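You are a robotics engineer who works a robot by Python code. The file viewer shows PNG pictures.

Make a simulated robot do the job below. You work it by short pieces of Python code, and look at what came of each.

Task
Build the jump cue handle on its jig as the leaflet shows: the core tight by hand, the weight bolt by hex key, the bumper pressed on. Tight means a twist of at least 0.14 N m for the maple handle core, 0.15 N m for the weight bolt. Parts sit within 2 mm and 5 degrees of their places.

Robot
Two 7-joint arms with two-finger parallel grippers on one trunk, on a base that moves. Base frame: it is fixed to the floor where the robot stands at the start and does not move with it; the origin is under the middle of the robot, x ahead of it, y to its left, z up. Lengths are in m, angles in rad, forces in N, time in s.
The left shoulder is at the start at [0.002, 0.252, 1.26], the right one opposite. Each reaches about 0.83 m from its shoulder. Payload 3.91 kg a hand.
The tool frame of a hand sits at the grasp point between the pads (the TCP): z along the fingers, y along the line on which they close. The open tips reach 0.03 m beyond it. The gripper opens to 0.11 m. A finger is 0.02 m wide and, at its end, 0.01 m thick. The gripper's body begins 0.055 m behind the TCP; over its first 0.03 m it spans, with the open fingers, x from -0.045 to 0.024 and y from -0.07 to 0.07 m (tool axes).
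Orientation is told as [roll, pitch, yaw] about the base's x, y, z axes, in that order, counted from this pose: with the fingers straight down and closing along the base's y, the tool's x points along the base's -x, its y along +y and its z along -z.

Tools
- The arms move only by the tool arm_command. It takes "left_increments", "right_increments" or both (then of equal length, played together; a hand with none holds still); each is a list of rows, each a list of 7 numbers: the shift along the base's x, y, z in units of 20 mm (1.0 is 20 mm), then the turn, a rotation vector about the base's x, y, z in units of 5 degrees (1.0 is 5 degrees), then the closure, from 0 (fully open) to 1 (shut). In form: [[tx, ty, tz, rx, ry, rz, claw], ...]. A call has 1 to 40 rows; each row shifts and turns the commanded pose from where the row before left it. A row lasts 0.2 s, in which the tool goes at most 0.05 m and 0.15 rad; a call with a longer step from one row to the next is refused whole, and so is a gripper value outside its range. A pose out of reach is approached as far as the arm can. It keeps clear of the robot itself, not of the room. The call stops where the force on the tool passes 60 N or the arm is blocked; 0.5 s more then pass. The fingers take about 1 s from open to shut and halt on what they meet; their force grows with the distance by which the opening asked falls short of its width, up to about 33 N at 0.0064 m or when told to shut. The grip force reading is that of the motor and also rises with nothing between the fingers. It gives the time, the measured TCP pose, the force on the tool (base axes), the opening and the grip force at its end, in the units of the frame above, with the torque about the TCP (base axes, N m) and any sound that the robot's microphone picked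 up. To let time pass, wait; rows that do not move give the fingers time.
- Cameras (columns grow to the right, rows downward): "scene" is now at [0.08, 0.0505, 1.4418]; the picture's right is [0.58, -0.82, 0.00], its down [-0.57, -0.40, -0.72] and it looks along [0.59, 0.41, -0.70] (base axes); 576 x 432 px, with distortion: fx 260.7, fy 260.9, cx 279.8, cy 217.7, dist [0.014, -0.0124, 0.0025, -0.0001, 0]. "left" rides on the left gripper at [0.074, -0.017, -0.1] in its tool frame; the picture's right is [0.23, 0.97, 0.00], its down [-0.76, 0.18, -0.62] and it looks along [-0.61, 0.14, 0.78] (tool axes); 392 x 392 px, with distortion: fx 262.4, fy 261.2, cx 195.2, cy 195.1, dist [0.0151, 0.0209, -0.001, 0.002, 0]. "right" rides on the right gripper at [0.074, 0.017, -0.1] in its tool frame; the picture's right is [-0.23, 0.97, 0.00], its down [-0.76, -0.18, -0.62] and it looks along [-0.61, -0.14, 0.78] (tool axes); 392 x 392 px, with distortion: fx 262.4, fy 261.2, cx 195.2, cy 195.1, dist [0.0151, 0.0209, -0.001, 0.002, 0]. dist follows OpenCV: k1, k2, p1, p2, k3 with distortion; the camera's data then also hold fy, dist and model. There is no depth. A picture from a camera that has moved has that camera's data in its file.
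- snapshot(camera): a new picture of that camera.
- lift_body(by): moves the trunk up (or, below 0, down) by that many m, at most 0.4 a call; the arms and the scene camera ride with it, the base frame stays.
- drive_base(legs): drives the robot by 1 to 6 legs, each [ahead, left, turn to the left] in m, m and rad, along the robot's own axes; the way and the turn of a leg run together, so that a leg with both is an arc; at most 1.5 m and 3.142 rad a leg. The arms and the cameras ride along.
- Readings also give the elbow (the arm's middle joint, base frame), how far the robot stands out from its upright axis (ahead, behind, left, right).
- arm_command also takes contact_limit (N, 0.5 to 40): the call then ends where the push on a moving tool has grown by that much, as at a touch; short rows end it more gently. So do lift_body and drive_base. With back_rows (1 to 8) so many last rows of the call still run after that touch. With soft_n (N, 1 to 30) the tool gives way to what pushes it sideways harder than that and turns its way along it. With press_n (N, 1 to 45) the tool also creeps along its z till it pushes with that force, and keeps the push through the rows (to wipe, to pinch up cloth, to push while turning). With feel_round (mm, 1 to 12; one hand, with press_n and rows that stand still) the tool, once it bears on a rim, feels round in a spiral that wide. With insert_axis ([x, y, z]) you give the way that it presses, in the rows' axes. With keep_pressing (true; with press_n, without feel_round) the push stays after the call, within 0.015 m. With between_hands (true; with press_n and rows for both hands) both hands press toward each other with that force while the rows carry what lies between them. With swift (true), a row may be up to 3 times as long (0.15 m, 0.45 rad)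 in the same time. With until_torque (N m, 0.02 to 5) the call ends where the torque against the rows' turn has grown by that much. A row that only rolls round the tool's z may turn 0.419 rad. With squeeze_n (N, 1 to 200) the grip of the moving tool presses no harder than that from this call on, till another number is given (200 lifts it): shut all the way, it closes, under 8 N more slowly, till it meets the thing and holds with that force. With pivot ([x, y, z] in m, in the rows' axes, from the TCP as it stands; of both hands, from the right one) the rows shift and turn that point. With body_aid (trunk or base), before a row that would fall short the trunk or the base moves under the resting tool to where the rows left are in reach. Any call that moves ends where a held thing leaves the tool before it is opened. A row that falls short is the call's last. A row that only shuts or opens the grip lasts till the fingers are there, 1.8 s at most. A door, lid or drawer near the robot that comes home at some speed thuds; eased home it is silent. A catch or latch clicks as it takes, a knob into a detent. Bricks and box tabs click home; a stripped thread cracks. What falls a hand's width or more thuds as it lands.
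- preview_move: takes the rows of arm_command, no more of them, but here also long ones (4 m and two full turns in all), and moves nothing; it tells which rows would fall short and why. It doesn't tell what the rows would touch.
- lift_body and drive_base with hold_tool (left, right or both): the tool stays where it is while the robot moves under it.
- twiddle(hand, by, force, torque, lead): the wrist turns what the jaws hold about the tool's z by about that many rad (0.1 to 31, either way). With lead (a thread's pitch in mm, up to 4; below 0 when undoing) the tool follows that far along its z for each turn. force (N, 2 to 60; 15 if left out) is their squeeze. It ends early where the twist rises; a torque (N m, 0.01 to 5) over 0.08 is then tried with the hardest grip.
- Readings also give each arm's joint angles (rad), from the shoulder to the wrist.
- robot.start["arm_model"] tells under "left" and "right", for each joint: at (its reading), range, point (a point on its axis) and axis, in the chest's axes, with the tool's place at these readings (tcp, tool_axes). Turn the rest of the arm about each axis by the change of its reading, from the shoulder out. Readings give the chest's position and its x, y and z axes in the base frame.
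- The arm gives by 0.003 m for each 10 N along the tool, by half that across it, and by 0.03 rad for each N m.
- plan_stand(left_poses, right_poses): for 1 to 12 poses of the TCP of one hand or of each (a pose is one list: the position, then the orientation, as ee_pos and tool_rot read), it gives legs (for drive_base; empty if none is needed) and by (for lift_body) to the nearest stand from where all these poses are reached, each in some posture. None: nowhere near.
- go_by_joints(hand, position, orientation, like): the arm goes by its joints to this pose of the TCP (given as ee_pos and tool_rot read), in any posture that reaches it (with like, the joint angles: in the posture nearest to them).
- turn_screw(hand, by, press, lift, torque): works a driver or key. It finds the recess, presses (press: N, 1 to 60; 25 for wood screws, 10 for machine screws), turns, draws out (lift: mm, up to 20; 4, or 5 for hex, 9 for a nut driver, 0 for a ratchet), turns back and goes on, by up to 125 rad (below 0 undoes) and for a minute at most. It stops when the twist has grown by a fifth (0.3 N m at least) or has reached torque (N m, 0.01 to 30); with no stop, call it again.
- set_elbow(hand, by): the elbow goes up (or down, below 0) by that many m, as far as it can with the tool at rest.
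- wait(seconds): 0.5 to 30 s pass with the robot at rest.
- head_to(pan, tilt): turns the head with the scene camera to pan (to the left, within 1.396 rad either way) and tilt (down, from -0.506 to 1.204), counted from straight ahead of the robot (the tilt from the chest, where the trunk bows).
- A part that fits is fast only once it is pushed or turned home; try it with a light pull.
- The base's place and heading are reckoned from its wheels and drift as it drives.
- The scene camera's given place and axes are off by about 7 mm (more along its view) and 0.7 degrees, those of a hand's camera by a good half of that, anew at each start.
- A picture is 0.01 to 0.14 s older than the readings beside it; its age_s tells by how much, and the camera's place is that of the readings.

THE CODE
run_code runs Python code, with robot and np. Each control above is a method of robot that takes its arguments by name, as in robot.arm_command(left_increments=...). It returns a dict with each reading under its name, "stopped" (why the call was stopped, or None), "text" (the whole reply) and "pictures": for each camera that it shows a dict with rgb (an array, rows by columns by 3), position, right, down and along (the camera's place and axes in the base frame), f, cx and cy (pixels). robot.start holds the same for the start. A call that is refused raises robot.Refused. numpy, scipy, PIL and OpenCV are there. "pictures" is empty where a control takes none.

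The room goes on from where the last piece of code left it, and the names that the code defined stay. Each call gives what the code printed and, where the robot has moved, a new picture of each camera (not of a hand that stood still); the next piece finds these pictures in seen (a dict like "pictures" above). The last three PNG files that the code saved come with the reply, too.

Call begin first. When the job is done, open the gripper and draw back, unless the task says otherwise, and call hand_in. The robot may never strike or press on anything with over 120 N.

Request:
begin()

```text
The code runs in /workdir/runs/start0.
t: 0.0
left_ee_pos: [0.2833, 0.4384, 1.0623]
left_tool_rot: [0.001, -0.001, -0.001]
left_force: [1.1, -0.8, 0.0]
left_ft_torque: [-0.01, 0.03, -0.03]
left_width: 0.1102
left_finger_force: 0.1
left_joint angles: [-0.246, 1.41, 0.429, 2.231, 1.489, -1.71, 0.592]
left_elbow: [0.0141, 0.5824, 1.2096]
right_ee_pos: [0.478, 0.0127, 1.0642]
right_tool_rot: [0.0, -0.002, -0.002]
right_force: [0.0, -0.8, 0.4]
right_ft_torque: [-0.03, 0.0, 0.03]
right_width: 0.1099
right_finger_force: 0.2
right_joint angles: [2.136, -0.056, -2.288, 1.316, -0.862, 1.065, -2.128]
right_elbow: [0.3086, -0.2084, 1.3832]
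trunk travel left (down, up): [-0.514, 0.0]
robot x, y, heading: [0.0013, -0.0001, -0.001]
stands out: [0.528, 0.28, 0.655, 0.316]
chest position: [-0.0176, 0.0005, 1.2611]
chest axes: [[0.9929, 0.0, -0.1193], [0.0, 1.0, 0.0], [0.1193, 0.0, 0.9929]]
head pan, tilt: [0.613, 0.77]
at 0 s; pictures: scene, right, left
```

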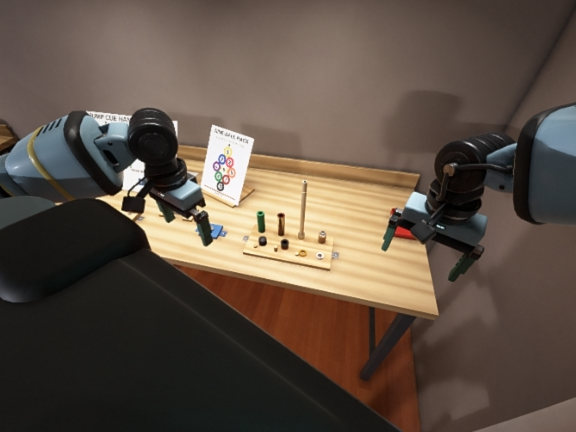

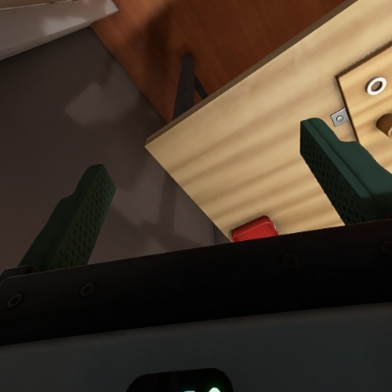

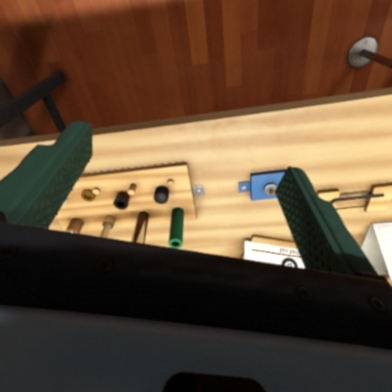

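```python
import numpy as np, cv2
from PIL import Image
print(robot.start.keys())
for k,p in robot.start['pictures'].items():
    print(k,{a:(b if a!='rgb' else b.shape) for a,b in p.items()})
def save(p,name,scale=3,crop=None):
    im=p['rgb'] if isinstance(p,dict) else p
    if crop is not None:
        x0,y0,x1,y1=crop; im=im[y0:y1,x0:x1]
    im=cv2.resize(im,None,fx=scale,fy=scale,interpolation=cv2.INTER_CUBIC)
    Image.fromarray(im).save(name)
save(robot.start['pictures']['scene'],'a.png',4,(60,90,440,320))
save(robot.start['pictures']['left'],'b.png',3)
print(robot.start['arm_model'])
```

```text
dict_keys(['stopped', 'text', 't', 'left_ee_pos', 'left_tool_rot', 'left_force', 'left_ft_torque', 'left_width', 'left_finger_force', 'left_joint angles', 'left_elbow', 'right_ee_pos', 'right_tool_rot', 'right_force', 'right_ft_torque', 'right_width', 'right_finger_force', 'right_joint angles', 'right_elbow', 'trunk travel left (down, up)', 'robot x, y, heading', 'stands out', 'chest position', 'chest axes', 'head pan, tilt', 'pictures', 'arm_model'])
scene {'position': array([0.08  , 0.0505, 1.4418]), 'right': array([ 0.5754, -0.8179,  0.    ]), 'down': array([-0.5691, -0.4004, -0.7182]), 'along': array([ 0.5874,  0.4132, -0.6958]), 'f': 260.7, 'cx': 279.8, 'cy': 217.7, 'fy': 260.9, 'dist': array([ 0.014 , -0.0124,  0.0025, -0.0001,  0.    ]), 'model': 'radial', 'age_s': 0.042, 'rgb': (432, 576, 3)}
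right {'position': array([0.403 , 0.0301, 1.1633]), 'right': array([ 2.282e-01,  9.736e-01, -7.000e-04]), 'down': array([ 0.7606, -0.1779,  0.6245]), 'along': array([ 0.6078, -0.1431, -0.7811]), 'f': 262.4, 'cx': 195.2, 'cy': 195.1, 'fy': 261.2, 'dist': array([ 0.0151,  0.0209, -0.001 ,  0.002 ,  0.    ]), 'model': 'radial', 'age_s': 0.056, 'rgb': (392, 392, 3)}
left {'position': array([0.2089, 0.4207, 1.1625]), 'right': array([-2.266e-01,  9.740e-01, -5.000e-04]), 'down': array([0.7613, 0.1774, 0.6237]), 'along': array([ 0.6074,  0.141 , -0.7817]), 'f': 262.4, 'cx': 195.2, 'cy': 195.1, 'fy': 261.2, 'dist': array([ 0.0151,  0.0209, -0.001 ,  0.002 ,  0.    ]), 'model': 'radial', 'age_s': 0.043, 'rgb': (392, 392, 3)}
{'left': {'at': [-0.24522, 1.41005, 0.42935, 2.23071, 1.48824, -1.70972, 0.59132], 'range': [[-1.15192, 2.96706], [-0.40143, 2.56563], [-2.56563, 2.56563], [0.03491, 2.51327], [-2.86234, 2.86234], [-2.00713, 2.00713], [-3.00197, 3.00197]], 'point': [[0.02, 0.182, 0.0], [0.02, 0.252, 0.0], [0.0161, 0.3506, -0.0155], [0.0365, 0.5825, -0.0463], [0.1322, 0.5528, -0.0236], [0.2993, 0.4374, 0.0257], [0.3058, 0.4374, -0.0289]], 'axis': [[0.0, -1.0, 0.0], [0.9701, 0.0, -0.2428], [0.0389, -0.9871, 0.1553], [0.186, -0.1455, -0.9717], [-0.7995, 0.5524, -0.2357], [-0.5538, -0.83, -0.0666], [-0.1194, 0.0001, 0.9928]], 'slides': [False, False, False, False, False, False, False], 'tcp': [0.322, 0.4374, -0.163], 'tool_axes': [[-0.9928, 0.0005, -0.1194], [0.0005, 1.0, 0.0], [0.1194, -0.0001, -0.9928]]}, 'right': {'at': [2.13628, -0.05672, -2.28882, 1.31633, -0.86132, 1.065, -2.12825], 'range': [[-1.15192, 2.96706], [-0.40143, 2.56563], [-2.56563, 2.56563], [0.03491, 2.51327], [-2.86234, 2.86234], [-2.00713, 2.00713], [-3.00197, 3.00197]], 'point': [[0.02, -0.182, 0.0], [0.02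, -0.252, 0.0], [0.1042, -0.2463, 0.0534], [0.31, -0.2106, 0.1607], [0.3831, -0.1417, 0.1388], [0.4914, 0.0133, 0.05], [0.498, 0.0133, -0.0046]], 'axis': [[0.0, -1.0, 0.0], [0.5358, 0.0, -0.8443], [0.843, 0.0566, 0.535], [-0.435, 0.6568, 0.6159], [0.5185, 0.742, -0.425], [-0.8419, 0.5299, -0.1021], [0.1205, 0.0002, -0.9927]], 'slides': [False, False, False, False, False, False, False], 'tcp': [0.5143, 0.0134, -0.1386], 'tool_axes': [[-0.9927, 0.0011, -0.1205], [0.001, 1.0, 0.0003], [0.1205, 0.0002, -0.9927]]}}
at 0 s; pictures: a.png, b.png
```

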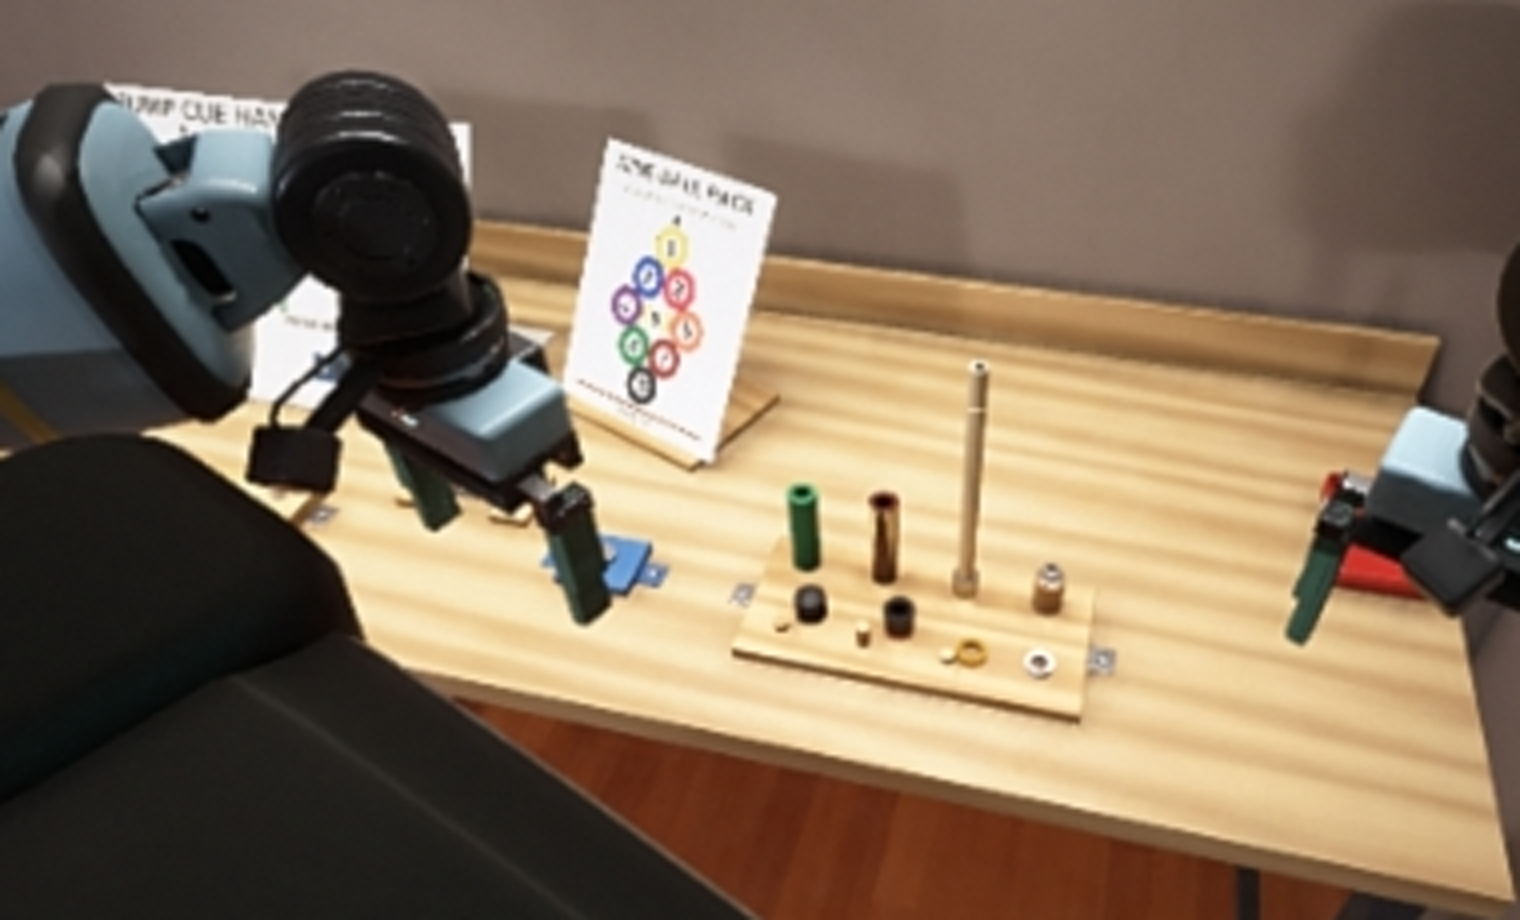

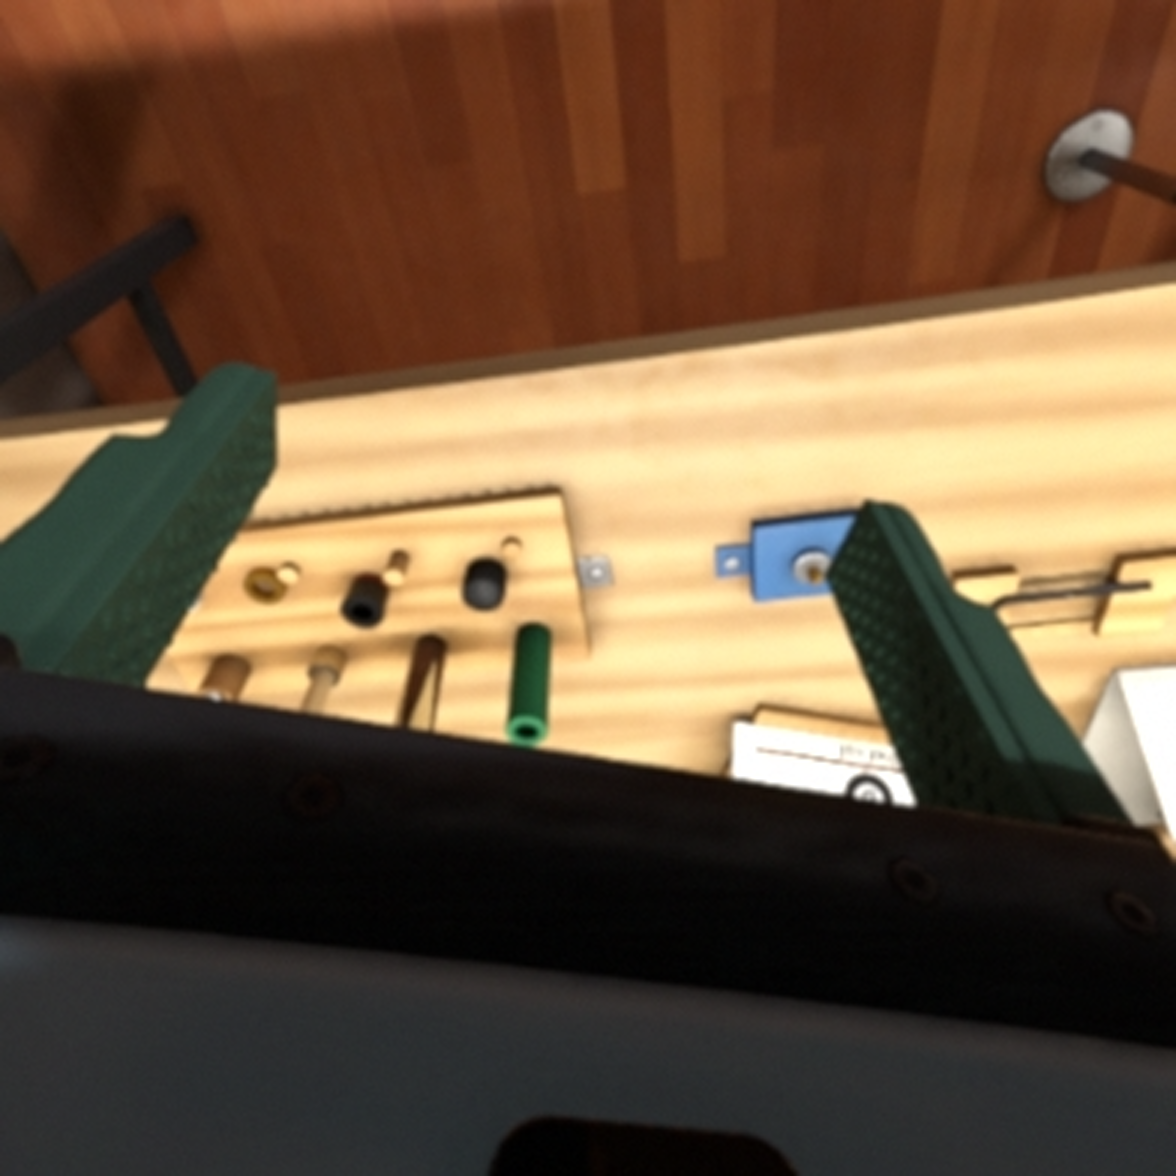

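```python
from scipy.spatial.transform import Rotation as Rot
R0=np.diag([-1.,1,-1])
def rpy2R(rpy): return Rot.from_euler('xyz',rpy).as_matrix()@R0
def R2rpy(R): return Rot.from_matrix(R@R0).as_euler('xyz')
def Kof(p): return np.array([[p['f'],0,p['cx']],[0,p.get('fy',p['f']),p['cy']],[0,0,1.]])
def Rc(p): return np.stack([p['right'],p['down'],p['along']],1)
def ray(p,u,v):
    n=cv2.undistortPoints(np.array([[[u,v]]],float),Kof(p),np.array(p['dist']))[0,0]
    d=Rc(p)@np.array([n[0],n[1],1]); return np.array(p['position']),d/np.linalg.norm(d)
def proj(p,X):
    X=np.atleast_2d(X); c=(X-p['position'])@Rc(p)
    uv,_=cv2.projectPoints(c.astype(float),np.zeros(3),np.zeros(3),Kof(p),np.array(p['dist']))
    return uv[:,0,:]
def onz(p,u,v,z):
    o,d=ray(p,u,v); return o+d*(z-o[2])/d[2]
def tri(obs):
    A=np.zeros((3,3));b=np.zeros(3);rs=[]
    for p,u,v in obs:
        o,d=ray(p,u,v);M=np.eye(3)-np.outer(d,d);A+=M;b+=M@o;rs.append((o,M))
    X=np.linalg.solve(A,b)
    return X,[round(float(np.linalg.norm(M@(X-o))),4) for o,M in rs]
np.set_printoptions(precision=4,suppress=True,linewidth=150)
S=robot.start['pictures']['scene'];L=robot.start['pictures']['left'];Rr=robot.start['pictures']['right']
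def s4(x,y): return (60+x/4-.375,90+y/4-.375)
def l3(x,y): return (x/3-.33,y/3-.33)
for n,a,b in [('greentop',(801,492),(527,730)),('traytab',(743,594),(596,569)),('jigtab',(653,573),(732,561)),('traycorner',(734,650),(560,492)),('ring',(971,652),(265,584))]:
    print(n,tri([(S,*s4(*a)),(L,*l3(*b))]))
print(tri([(S,*s4(1040,662)),(Rr,376,86)]), tri([(S,*s4(1101,660)),(Rr,340,118)]))
```

```text
greentop (array([0.5564, 0.4657, 0.8576]), [0.0011, 0.0011])
traytab (array([0.5051, 0.4956, 0.7596]), [0.0013, 0.0013])
jigtab (array([0.4798, 0.5788, 0.7579]), [0.0018, 0.0018])
traycorner (array([0.4538, 0.4613, 0.7596]), [0.0011, 0.0011])
ring (array([0.5526, 0.2938, 0.7758]), [0.0006, 0.0006])
(array([0.5639, 0.2392, 0.7919]), [0.0008, 0.0008]) (array([0.6076, 0.2058, 0.7746]), [0.0016, 0.0016])
at 0 s; pictures: none, as the robot has not moved
```

```python
for uv in [(438,317),(300,292),(170,260),(420,176)]: print(onz(S,*uv,0.76))
for uv in [(0,146),(200,120),(390,96)]: print(onz(L,*uv,0.76))
ims=[]
for pan,tilt in [(1.2,0.6),(-0.5,0.7)]:
    r=robot.head_to(pan=pan,tilt=tilt); p=robot.snapshot(camera='scene')['pictures']['scene']; ims.append(p)
save(ims[0],'a.png',2);save(ims[1],'b.png',2)
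r=robot.head_to(pan=0.8,tilt=0.7)
print(r['text'])
```

```text
[ 0.5878 -0.1127  0.76  ]
[0.4364 0.2296 0.76  ]
[0.2935 0.6319 0.76  ]
[1.2392 0.0957 0.76  ]
[0.4931 0.1477 0.76  ]
[0.3702 0.4658 0.76  ]
[0.273 0.731 0.76 ]
t: 5.4
left_ee_pos: [0.2834, 0.4384, 1.0623]
left_tool_rot: [0.001, -0.001, -0.001]
left_force: [-0.2, -0.2, 0.5]
left_ft_torque: [0.0, -0.01, 0.02]
left_width: 0.1102
left_finger_force: 0.1
left_joint angles: [-0.246, 1.41, 0.429, 2.231, 1.489, -1.71, 0.592]
left_elbow: [0.0141, 0.5824, 1.2096]
right_ee_pos: [0.478, 0.0126, 1.0642]
right_tool_rot: [0.0, -0.002, -0.002]
right_force: [-0.5, 0.3, -0.7]
right_ft_torque: [0.01, 0.03, -0.02]
right_width: 0.1099
right_finger_force: 0.2
right_joint angles: [2.136, -0.056, -2.288, 1.316, -0.862, 1.065, -2.128]
right_elbow: [0.3086, -0.2084, 1.3832]
trunk travel left (down, up): [-0.514, 0.0]
robot x, y, heading: [0.0013, -0.0001, -0.001]
stands out: [0.528, 0.28, 0.655, 0.316]
chest position: [-0.0176, 0.0005, 1.2611]
chest axes: [[0.9929, 0.0, -0.1193], [0.0, 1.0, 0.0], [0.1193, 0.0, 0.9929]]
head pan, tilt: [0.799, 0.702]
at 5 s; pictures: scene, a.png, b.png
```

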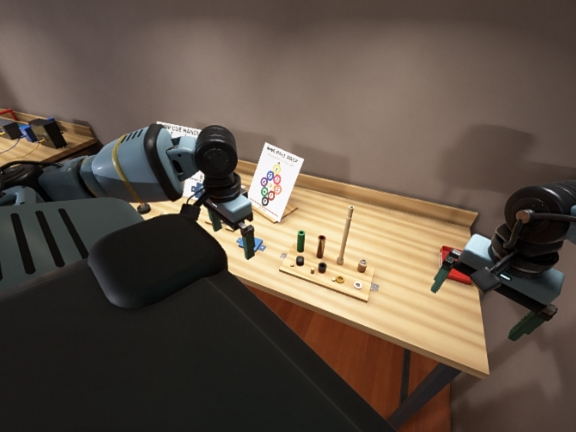

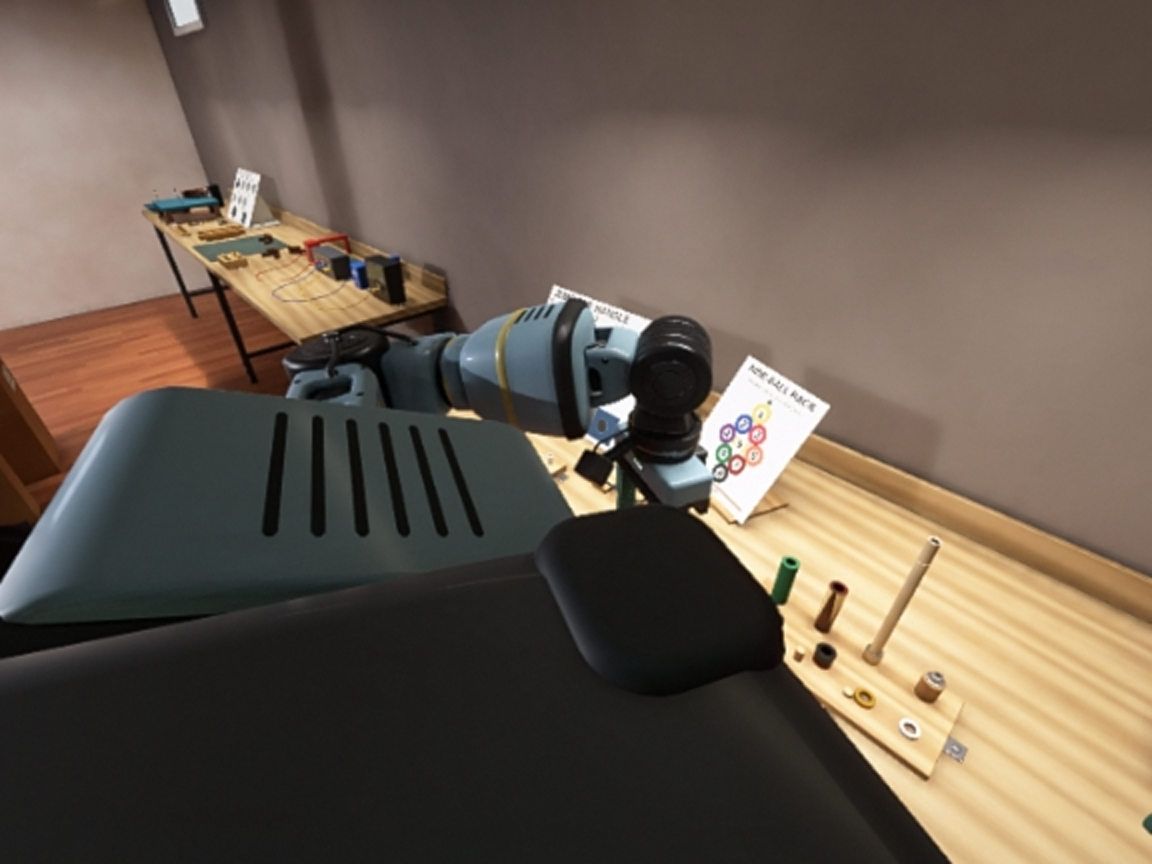

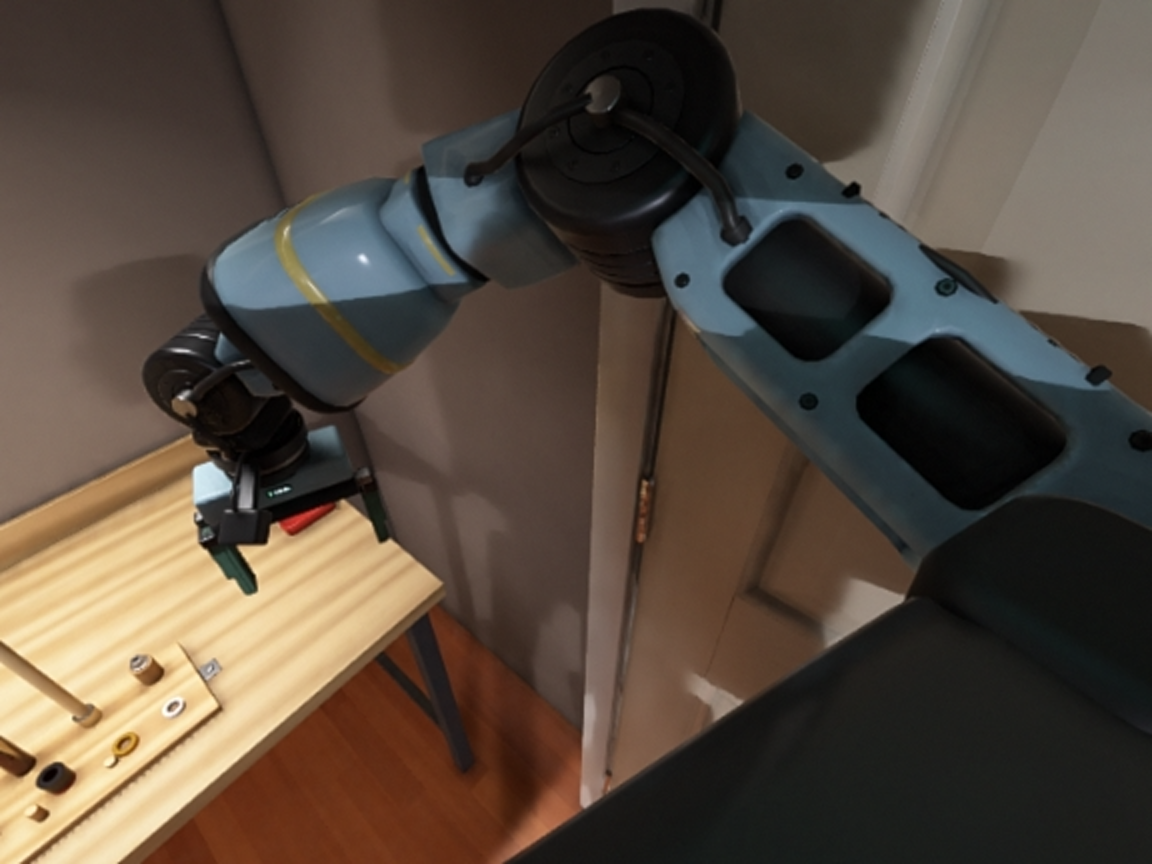

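```python
print(onz(L,362,52,0.0), onz(L,60,75,0))
save(seen['scene'],'a.png',4,(100,110,330,280))
print(robot.plan_stand(left_poses=[[0.46,0.63,1.15,0,0,0.36],[0.46,0.63,0.8,0,0,0.36],[0.56,0.24,0.8,0,0,0.36]])['text'])
```

```text
[0.2711 1.0981 0.    ] [ 0.6205 -0.0565  0.    ]
legs: [[0.075, 0.075, 0.0]]
by: -0.1
at 5 s; pictures: scene, a.png
```

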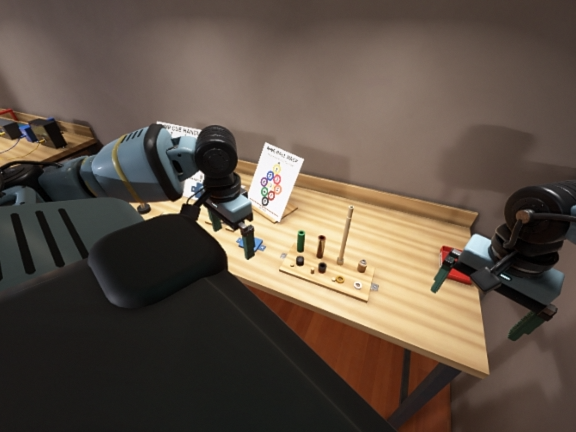

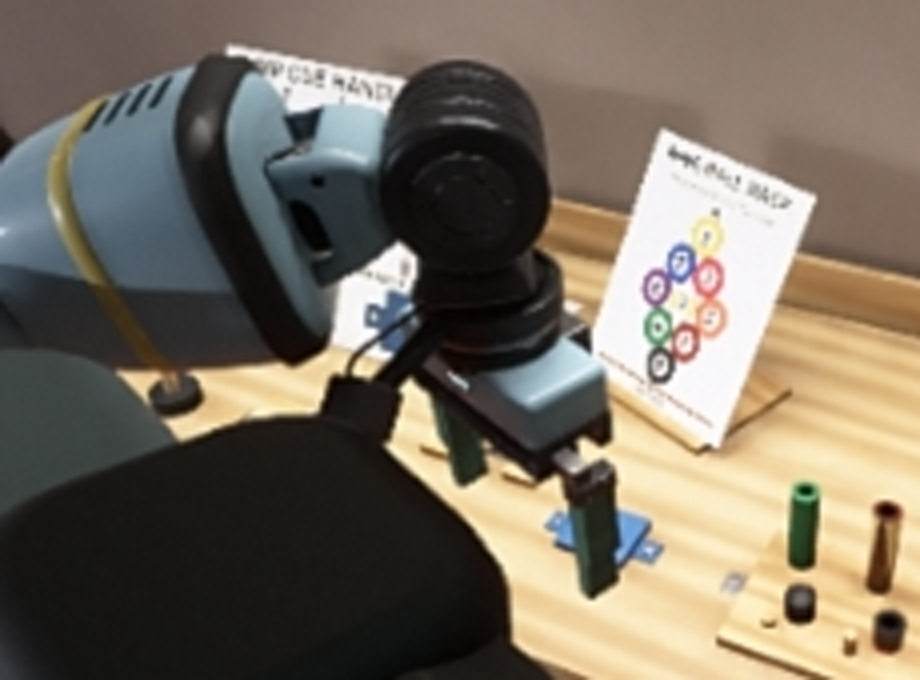

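```python
r=robot.drive_base(legs=[[0,0,0.36],[0,0.42,0]])
print(r['text'])
r=robot.head_to(pan=0.1,tilt=0.6)
p=robot.snapshot(camera='scene')['pictures']['scene']; save(p,'a.png',2)
```

```text
t: 10.6
left_ee_pos: [-0.0348, 0.9033, 1.0622]
left_tool_rot: [-0.003, 0.0, 0.354]
left_force: [-0.1, -0.2, -0.5]
left_ft_torque: [-0.01, -0.01, 0.03]
left_width: 0.1102
left_finger_force: 0.0
left_joint angles: [-0.246, 1.41, 0.429, 2.231, 1.489, -1.71, 0.592]
left_elbow: [-0.3354, 0.9461, 1.2125]
right_ee_pos: [0.2953, 0.5728, 1.0645]
right_tool_rot: [0.0, -0.002, 0.353]
right_force: [-0.6, -0.8, 1.1]
right_ft_torque: [0.01, 0.03, 0.0]
right_width: 0.1099
right_finger_force: 0.2
right_joint angles: [2.136, -0.058, -2.288, 1.316, -0.862, 1.065, -2.128]
right_elbow: [0.2136, 0.3054, 1.3858]
trunk travel left (down, up): [-0.514, 0.0]
robot x, y, heading: [-0.1448, 0.3948, 0.356]
stands out: [0.528, 0.28, 0.656, 0.315]
chest position: [-0.1634, 0.3888, 1.2628]
chest axes: [[0.9314, 0.3439, -0.1193], [-0.3465, 0.9381, -0.0007], [0.1117, 0.042, 0.9929]]
head pan, tilt: [0.799, 0.702]
at 12 s; pictures: scene, right, left, a.png
```

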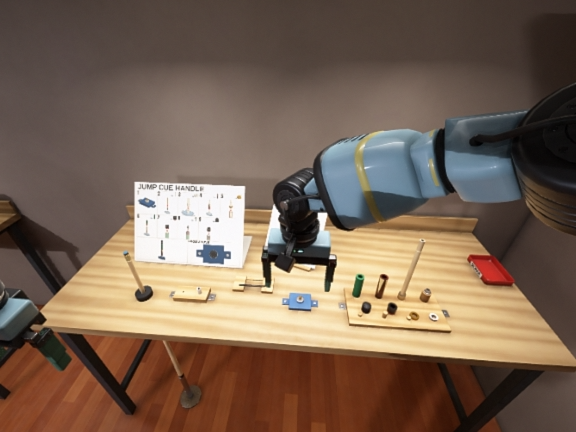

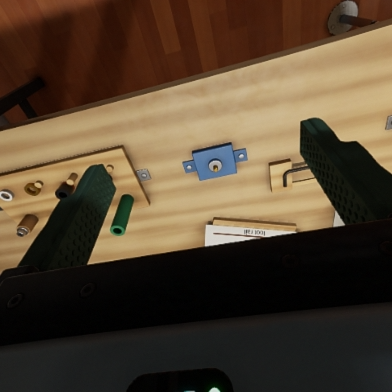

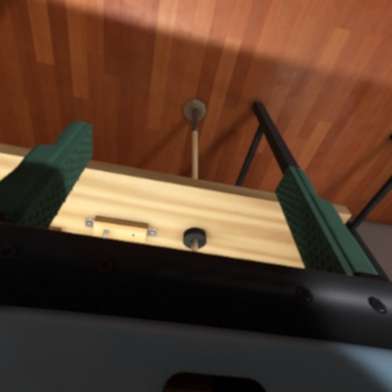

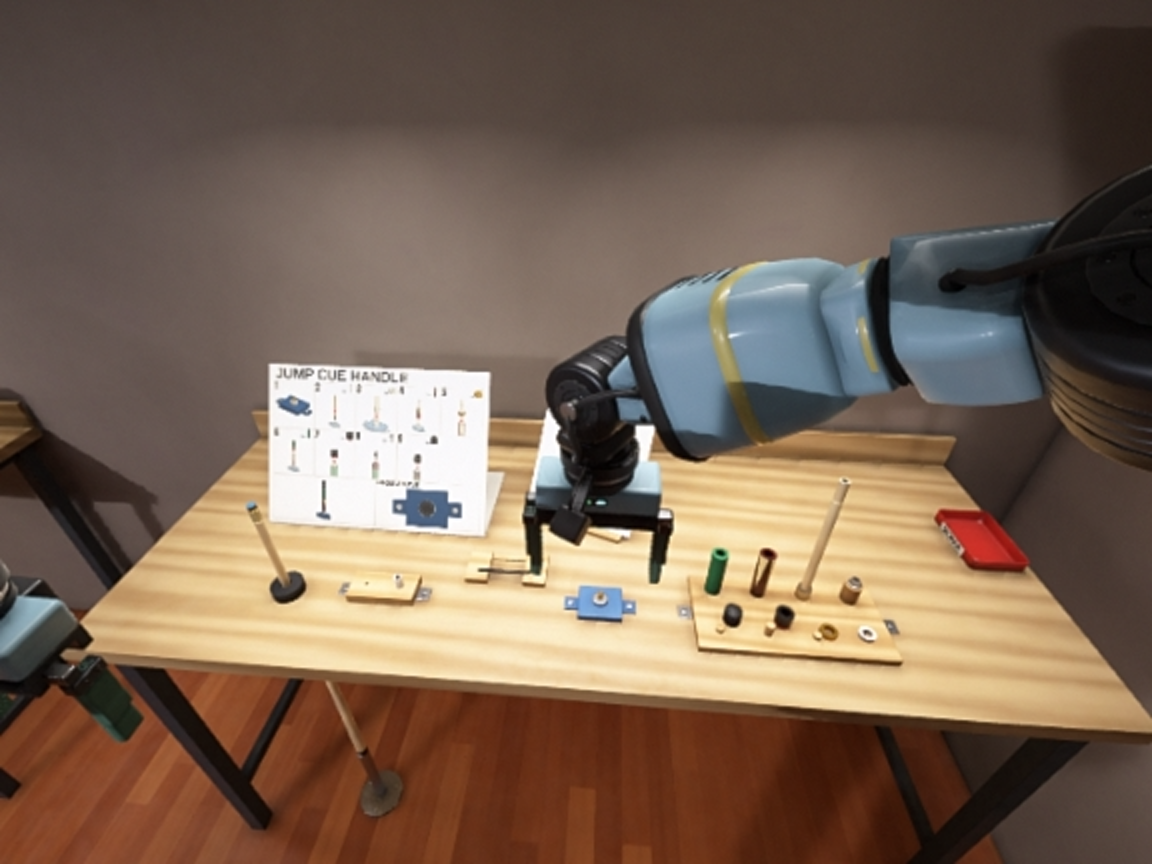

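```python
TH=0.356
RW=Rot.from_euler('z',TH).as_matrix()
def W(X): return np.asarray(X)@RW      # base->work
def B(X): return np.asarray(X)@RW.T    # work->base
P1=p
for n,uv in dict(lbl=(270,521),lbr=(486,534),cue=(288,590),holder=(385,590),keyl=(478,572),keyr=(535,578),jig=(600,605),edgeL=(90,648),edgeR=(1140,730),t1=(699,650),t2=(901,661),t3=(689,580)).items():
    print(n,W(onz(P1,uv[0]/2,uv[1]/2,0.76)))
for uv in [(269,364),(489,372)]:
    o,d=ray(P1,uv[0]/2,uv[1]/2); o=W(o);d=W(d)
    for n in (0.8,0.85,0.9): print(o+d*(n-o[0])/d[0])
save(P1,'a.png',6,(125,172,260,275))
```

```text
lbl [0.7773 1.0503 0.76  ]
lbr [0.7821 0.6333 0.76  ]
cue [0.6258 0.9307 0.76  ]
holder [0.6406 0.7716 0.76  ]
keyl [0.6923 0.6276 0.76  ]
keyr [0.6889 0.5288 0.76  ]
jig [0.645  0.4177 0.76  ]
edgeL [0.4967 1.1683 0.76  ]
edgeR [ 0.5181 -0.2915  0.76  ]
t1 [0.5802 0.2696 0.76  ]
t2 [ 0.592  -0.0193  0.76  ]
t3 [0.7103 0.2703 0.76  ]
[0.8    0.9593 1.0845]
[0.85   0.9973 1.0578]
[0.9    1.0353 1.0311]
[0.8    0.6062 1.0879]
[0.85   0.6189 1.0615]
[0.9    0.6316 1.035 ]
at 12 s; pictures: a.png
```

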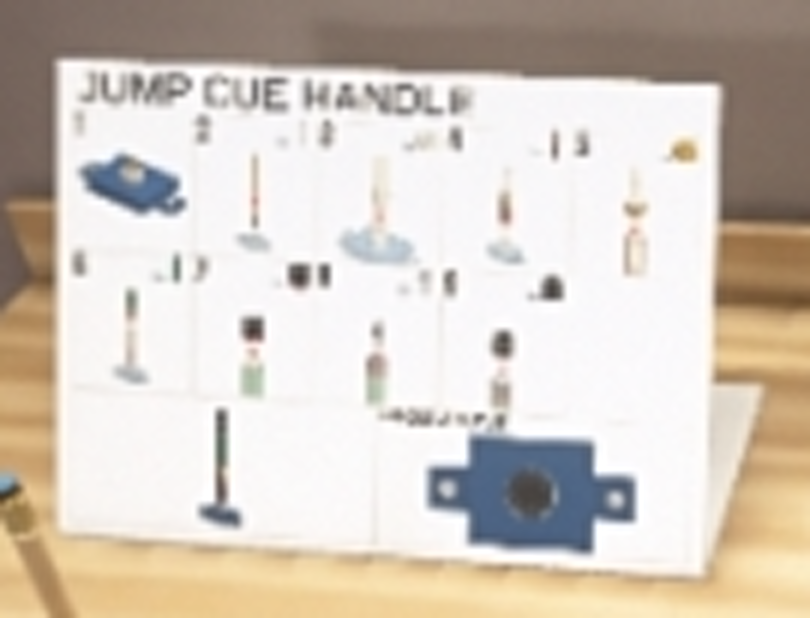

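```python
def onn(p,u,v,n):
    o,d=ray(p,u,v); o=W(o);d=W(d); return o+d*(n-o[0])/d[0]
print('cue top',onn(P1,126,253,0.626),'core top',onn(P1,423,241,0.685))
ST={'r':r}
GR={'left':0.0,'right':0.0}
def upd(r):
    if 'left_ee_pos' in r: ST['r']=r
    return r
def pose(h):
    r=ST['r']; return W(np.array(r[h+'_ee_pos'])), RW.T@rpy2R(r[h+'_tool_rot'])
def Rw(roll=0,pitch=0,yaw=0): return rpy2R(np.radians([roll,pitch,yaw]))
def rows_to(h,P=None,R=None,g=None,step=0.03,astep=0.12,n=None,frm=None):
    p0,Rr0=pose(h) if frm is None else frm
    d=np.zeros(3) if P is None else B(np.array(P)-p0)
    rv=np.zeros(3) if R is None else B(Rot.from_matrix(R@Rr0.T).as_rotvec())
    if n is None: n=max(1,int(np.ceil(max(np.linalg.norm(d)/step,np.linalg.norm(rv)/astep))))
    gg=GR[h] if g is None else g
    return [list(d/n/0.02)+list(np.degrees(rv)/n/5)+[gg] for _ in range(n)]
def brief(r,h):
    p,R=pose(h)
    print(h,'p',p,'rpy',np.degrees(R2rpy(R)).round(1),'F',W(r[h+'_force']).round(1),'T',W(r[h+'_ft_torque']).round(2),'w',r[h+'_width'],'gf',r[h+'_finger_force'],'stop:',r['stopped'])
    ex=[l for l in r['text'].split('\n') if not (l.startswith(('left_','right_','t:','trunk travel','robot x','stands out','chest ','head pan')))]
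    if ex: print('   ',' | '.join(ex))
def cmd(h,rows,quiet=False,**kw):
    for i in range(0,len(rows),40):
        r=upd(robot.arm_command(**{h+'_increments':[[float(x) for x in q] for q in rows[i:i+40]]},**kw))
        if r['stopped']: break
    GR[h]=rows[-1][6]
    if not quiet or r['stopped']: brief(r,h)
    return r
def move(h,P=None,R=None,g=None,step=0.03,astep=0.12,n=None,quiet=False,**kw):
    return cmd(h,rows_to(h,P,R,g,step,astep,n),quiet,**kw)
def prev(h,P=None,R=None,frm=None):
    t=robot.preview_move(**{h+'_increments':[[float(x) for x in q] for q in rows_to(h,P,R,step=0.05,astep=0.15,frm=frm)]})['text']; print(t)
def snap(c): return robot.snapshot(camera=c)['pictures'][c]
CAM={'left':np.array([0.074,-0.017,-0.1]),'right':np.array([0.074,0.017,-0.1])}
def tcp_for_cam(h,C,R): return np.array(C)-R@CAM[h]
Rv=Rw(0,-42,0); print(Rv)
Pv=tcp_for_cam('left',[0.66,0.80,1.06],Rv); print(Pv)
prev('left',Pv,Rv)
```

```text
cue top [0.626  0.9293 0.9444] core top [0.685  0.0985 1.0075]
[[-0.7431  0.      0.6691]
 [ 0.      1.      0.    ]
 [-0.6691  0.     -0.7431]]
[0.7819 0.817  1.0352]
left hand would fall short: row 11 (row 11: the arm is stretched; short by 0.039 m and 0.052 rad; the last pose is in reach with the trunk moved by -0.05 m; with body_aid the robot looks for a place from which the rows are in reach)
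at 12 s; pictures: scene
```

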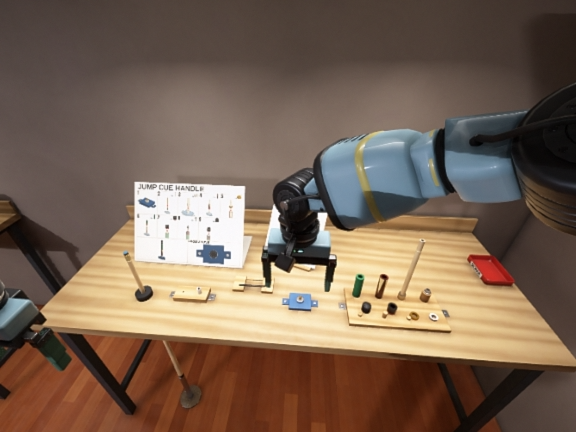

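```python
r=upd(robot.drive_base(legs=[[0.14,0,0]])); print(r['stopped'],r['robot x, y, heading'],r['stands out'])
Pv=tcp_for_cam('left',[0.62,0.82,1.07],Rv)
prev('left',Pv,Rv)
r=move('left',Pv,Rv)
p=snap('left'); save(p['rgb'][::-1,::-1].copy(),'a.png',3)
```

```text
None [-0.0115, 0.4424, 0.351] [0.535, 0.28, 0.655, 0.316]
every row is in reach
left p [0.7363 0.8388 1.0462] rpy [ -0.  -42.1   0. ] F [ 0.2  0.2 -0.6] T [-0.01 -0.02 -0.05] w 0.1102 gf 0.1 stop: None
    left joints allow a turn about the tool's z of: [4.887, -2.094]
at 16 s; pictures: scene, right, left, a.png
```

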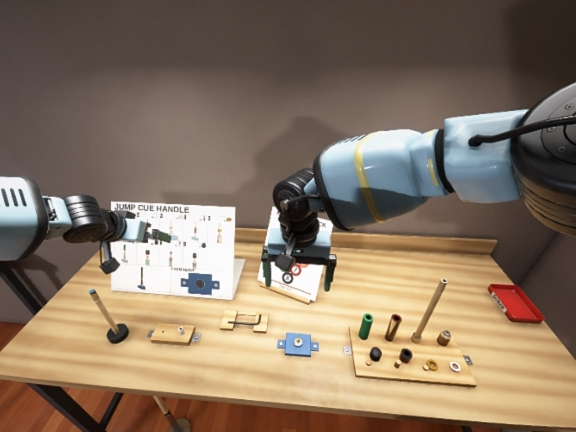

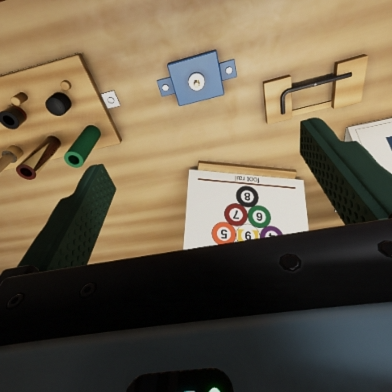

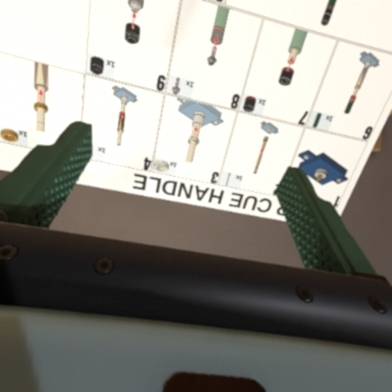

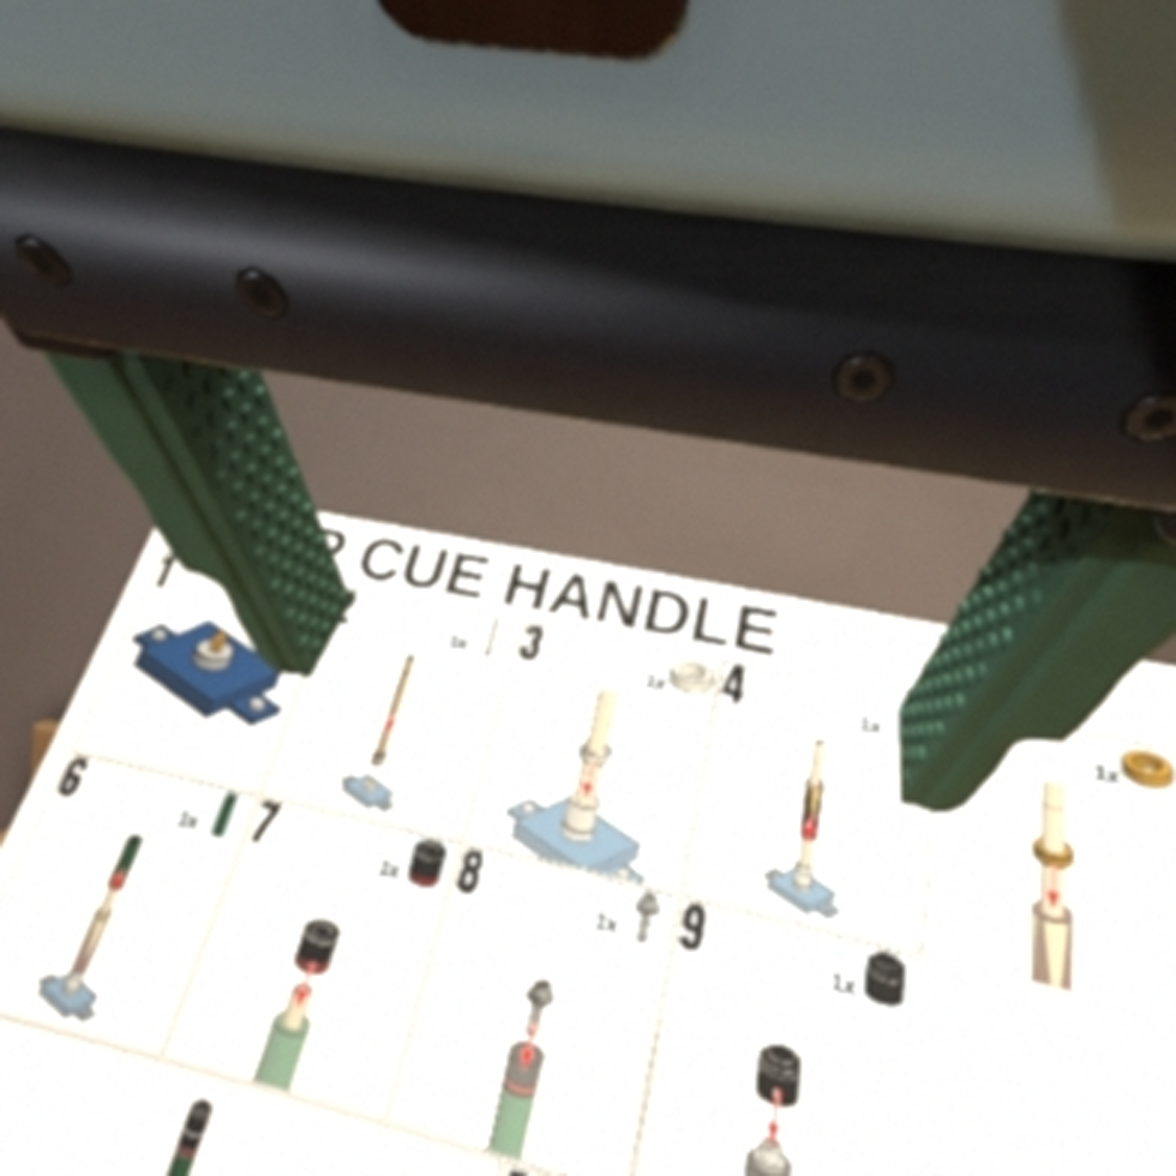

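```python
LB=np.array([0.78,0,0.76]); LU=np.array([0.125,0,0.27]); LU/=np.linalg.norm(LU); LN=np.array([-LU[2],0,LU[0]])
def rect(p,t0,t1,s0,s1,res=0.0002):
    ts=np.arange(t0,t1,-res); ss=np.arange(s0,s1,-res)
    T,Sg=np.meshgrid(ts,ss)
    X=LB+Sg[...,None]*LU+T[...,None]*np.array([0,1,0])
    uv=projf(p,B(X.reshape(-1,3))).reshape(*T.shape,2).astype(np.float32)
    return cv2.remap(p['rgb'],uv[...,0],uv[...,1],cv2.INTER_CUBIC)
def projf(p,X):
    c=(np.atleast_2d(X)-p['position'])@Rc(p); x=c[:,0]/c[:,2];y=c[:,1]/c[:,2]
    k1,k2,p1,p2,k3=p['dist']; r2=x*x+y*y; f=1+k1*r2+k2*r2*r2
    xd=x*f+2*p1*x*y+p2*(r2+2*x*x); yd=y*f+p1*(r2+2*y*y)+2*p2*x*y
    return np.stack([p['f']*xd+p['cx'],p['fy']*yd+p['cy']],1)
LV=[]
Rv=Rw(0,-42,0)
vd=Rv@np.array([-0.35,0,0.94])
for t,s in [(0.72,0.225),(0.84,0.15),(0.86,0.07)]:
    tg=LB+s*LU+np.array([0,t,0]); C=tg-vd*0.19
    Pv=tcp_for_cam('left',C,Rv)
    tip=Pv+0.03*Rv[:,2]
    print(C,Pv,'tip clearance',(tip-LB)@LN)
```

```text
[0.7056 0.72   1.0524] [0.8275 0.737  1.0276] tip clearance 0.04173466623488819
[0.6741 0.84   0.9843] [0.796  0.857  0.9595] tip clearance 0.04173466623488806
[0.6405 0.86   0.9118] [0.7624 0.877  0.887 ] tip clearance 0.04173466623488813
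at 16 s; pictures: none, as the robot has not moved
```

```python
for i,(t,s) in enumerate([(0.72,0.225),(0.83,0.15),(0.84,0.075)]):
    tg=LB+s*LU+np.array([0,t,0]); C=tg-vd*0.19
    r=move('left',tcp_for_cam('left',C,Rv),Rv,contact_limit=6)
    p=snap('left'); LV.append(p)
    Image.fromarray(rect(p,t+0.12,t-0.11,s+0.08,s-0.07)).save('abc'[i]+'.png')
r=move('left',[0.66,0.78,1.08],Rv)
```

```text
left p [0.8143 0.7502 1.0309] rpy [ -0.  -42.1   0. ] F [-0.2 -0.  -0.4] T [-0.05  0.04  0.04] w 0.1102 gf 0.2 stop: None
    left hand out of reach, approached as far as the arm can: row 5 (row 5: joint 1, 2 at its end (1 is at the shoulder); short by 0.021 m and 0.0 rad) | left joints allow a turn about the tool's z of: [4.014, -1.92]
left p [0.8036 0.8012 0.9949] rpy [ -0.  -42.1   0. ] F [-0.3  0.1  0. ] T [ 0.01 -0.   -0.01] w 0.1102 gf 0.0 stop: None
    left hand out of reach, approached as far as the arm can: row 3 (row 3: joint 1, 2 at its end (1 is at the shoulder); short by 0.011 m and 0.0 rad) | left joints allow a turn about the tool's z of: [4.014, -1.92]
left p [0.7999 0.8031 0.9915] rpy [ -0.  -42.1   0. ] F [ 0.8 -0.3  0. ] T [-0.02  0.02  0.01] w 0.1102 gf 0.1 stop: None
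    left hand out of reach, approached as far as the arm can: row 1 (row 1: joint 1, 2 at its end (1 is at the shoulder); short by 0.019 m and 0.0 rad) | left joints allow a turn about the tool's z of: [4.014, -1.92]
left p [0.6627 0.7789 1.0792] rpy [ -0.  -42.1   0. ] F [0.1 0.1 0.3] T [-0.01  0.    0.01] w 0.1102 gf 0.0 stop: None
    left joints allow a turn about the tool's z of: [5.061, -1.92]
at 26 s; pictures: scene, left, a.png, b.png, c.png
```

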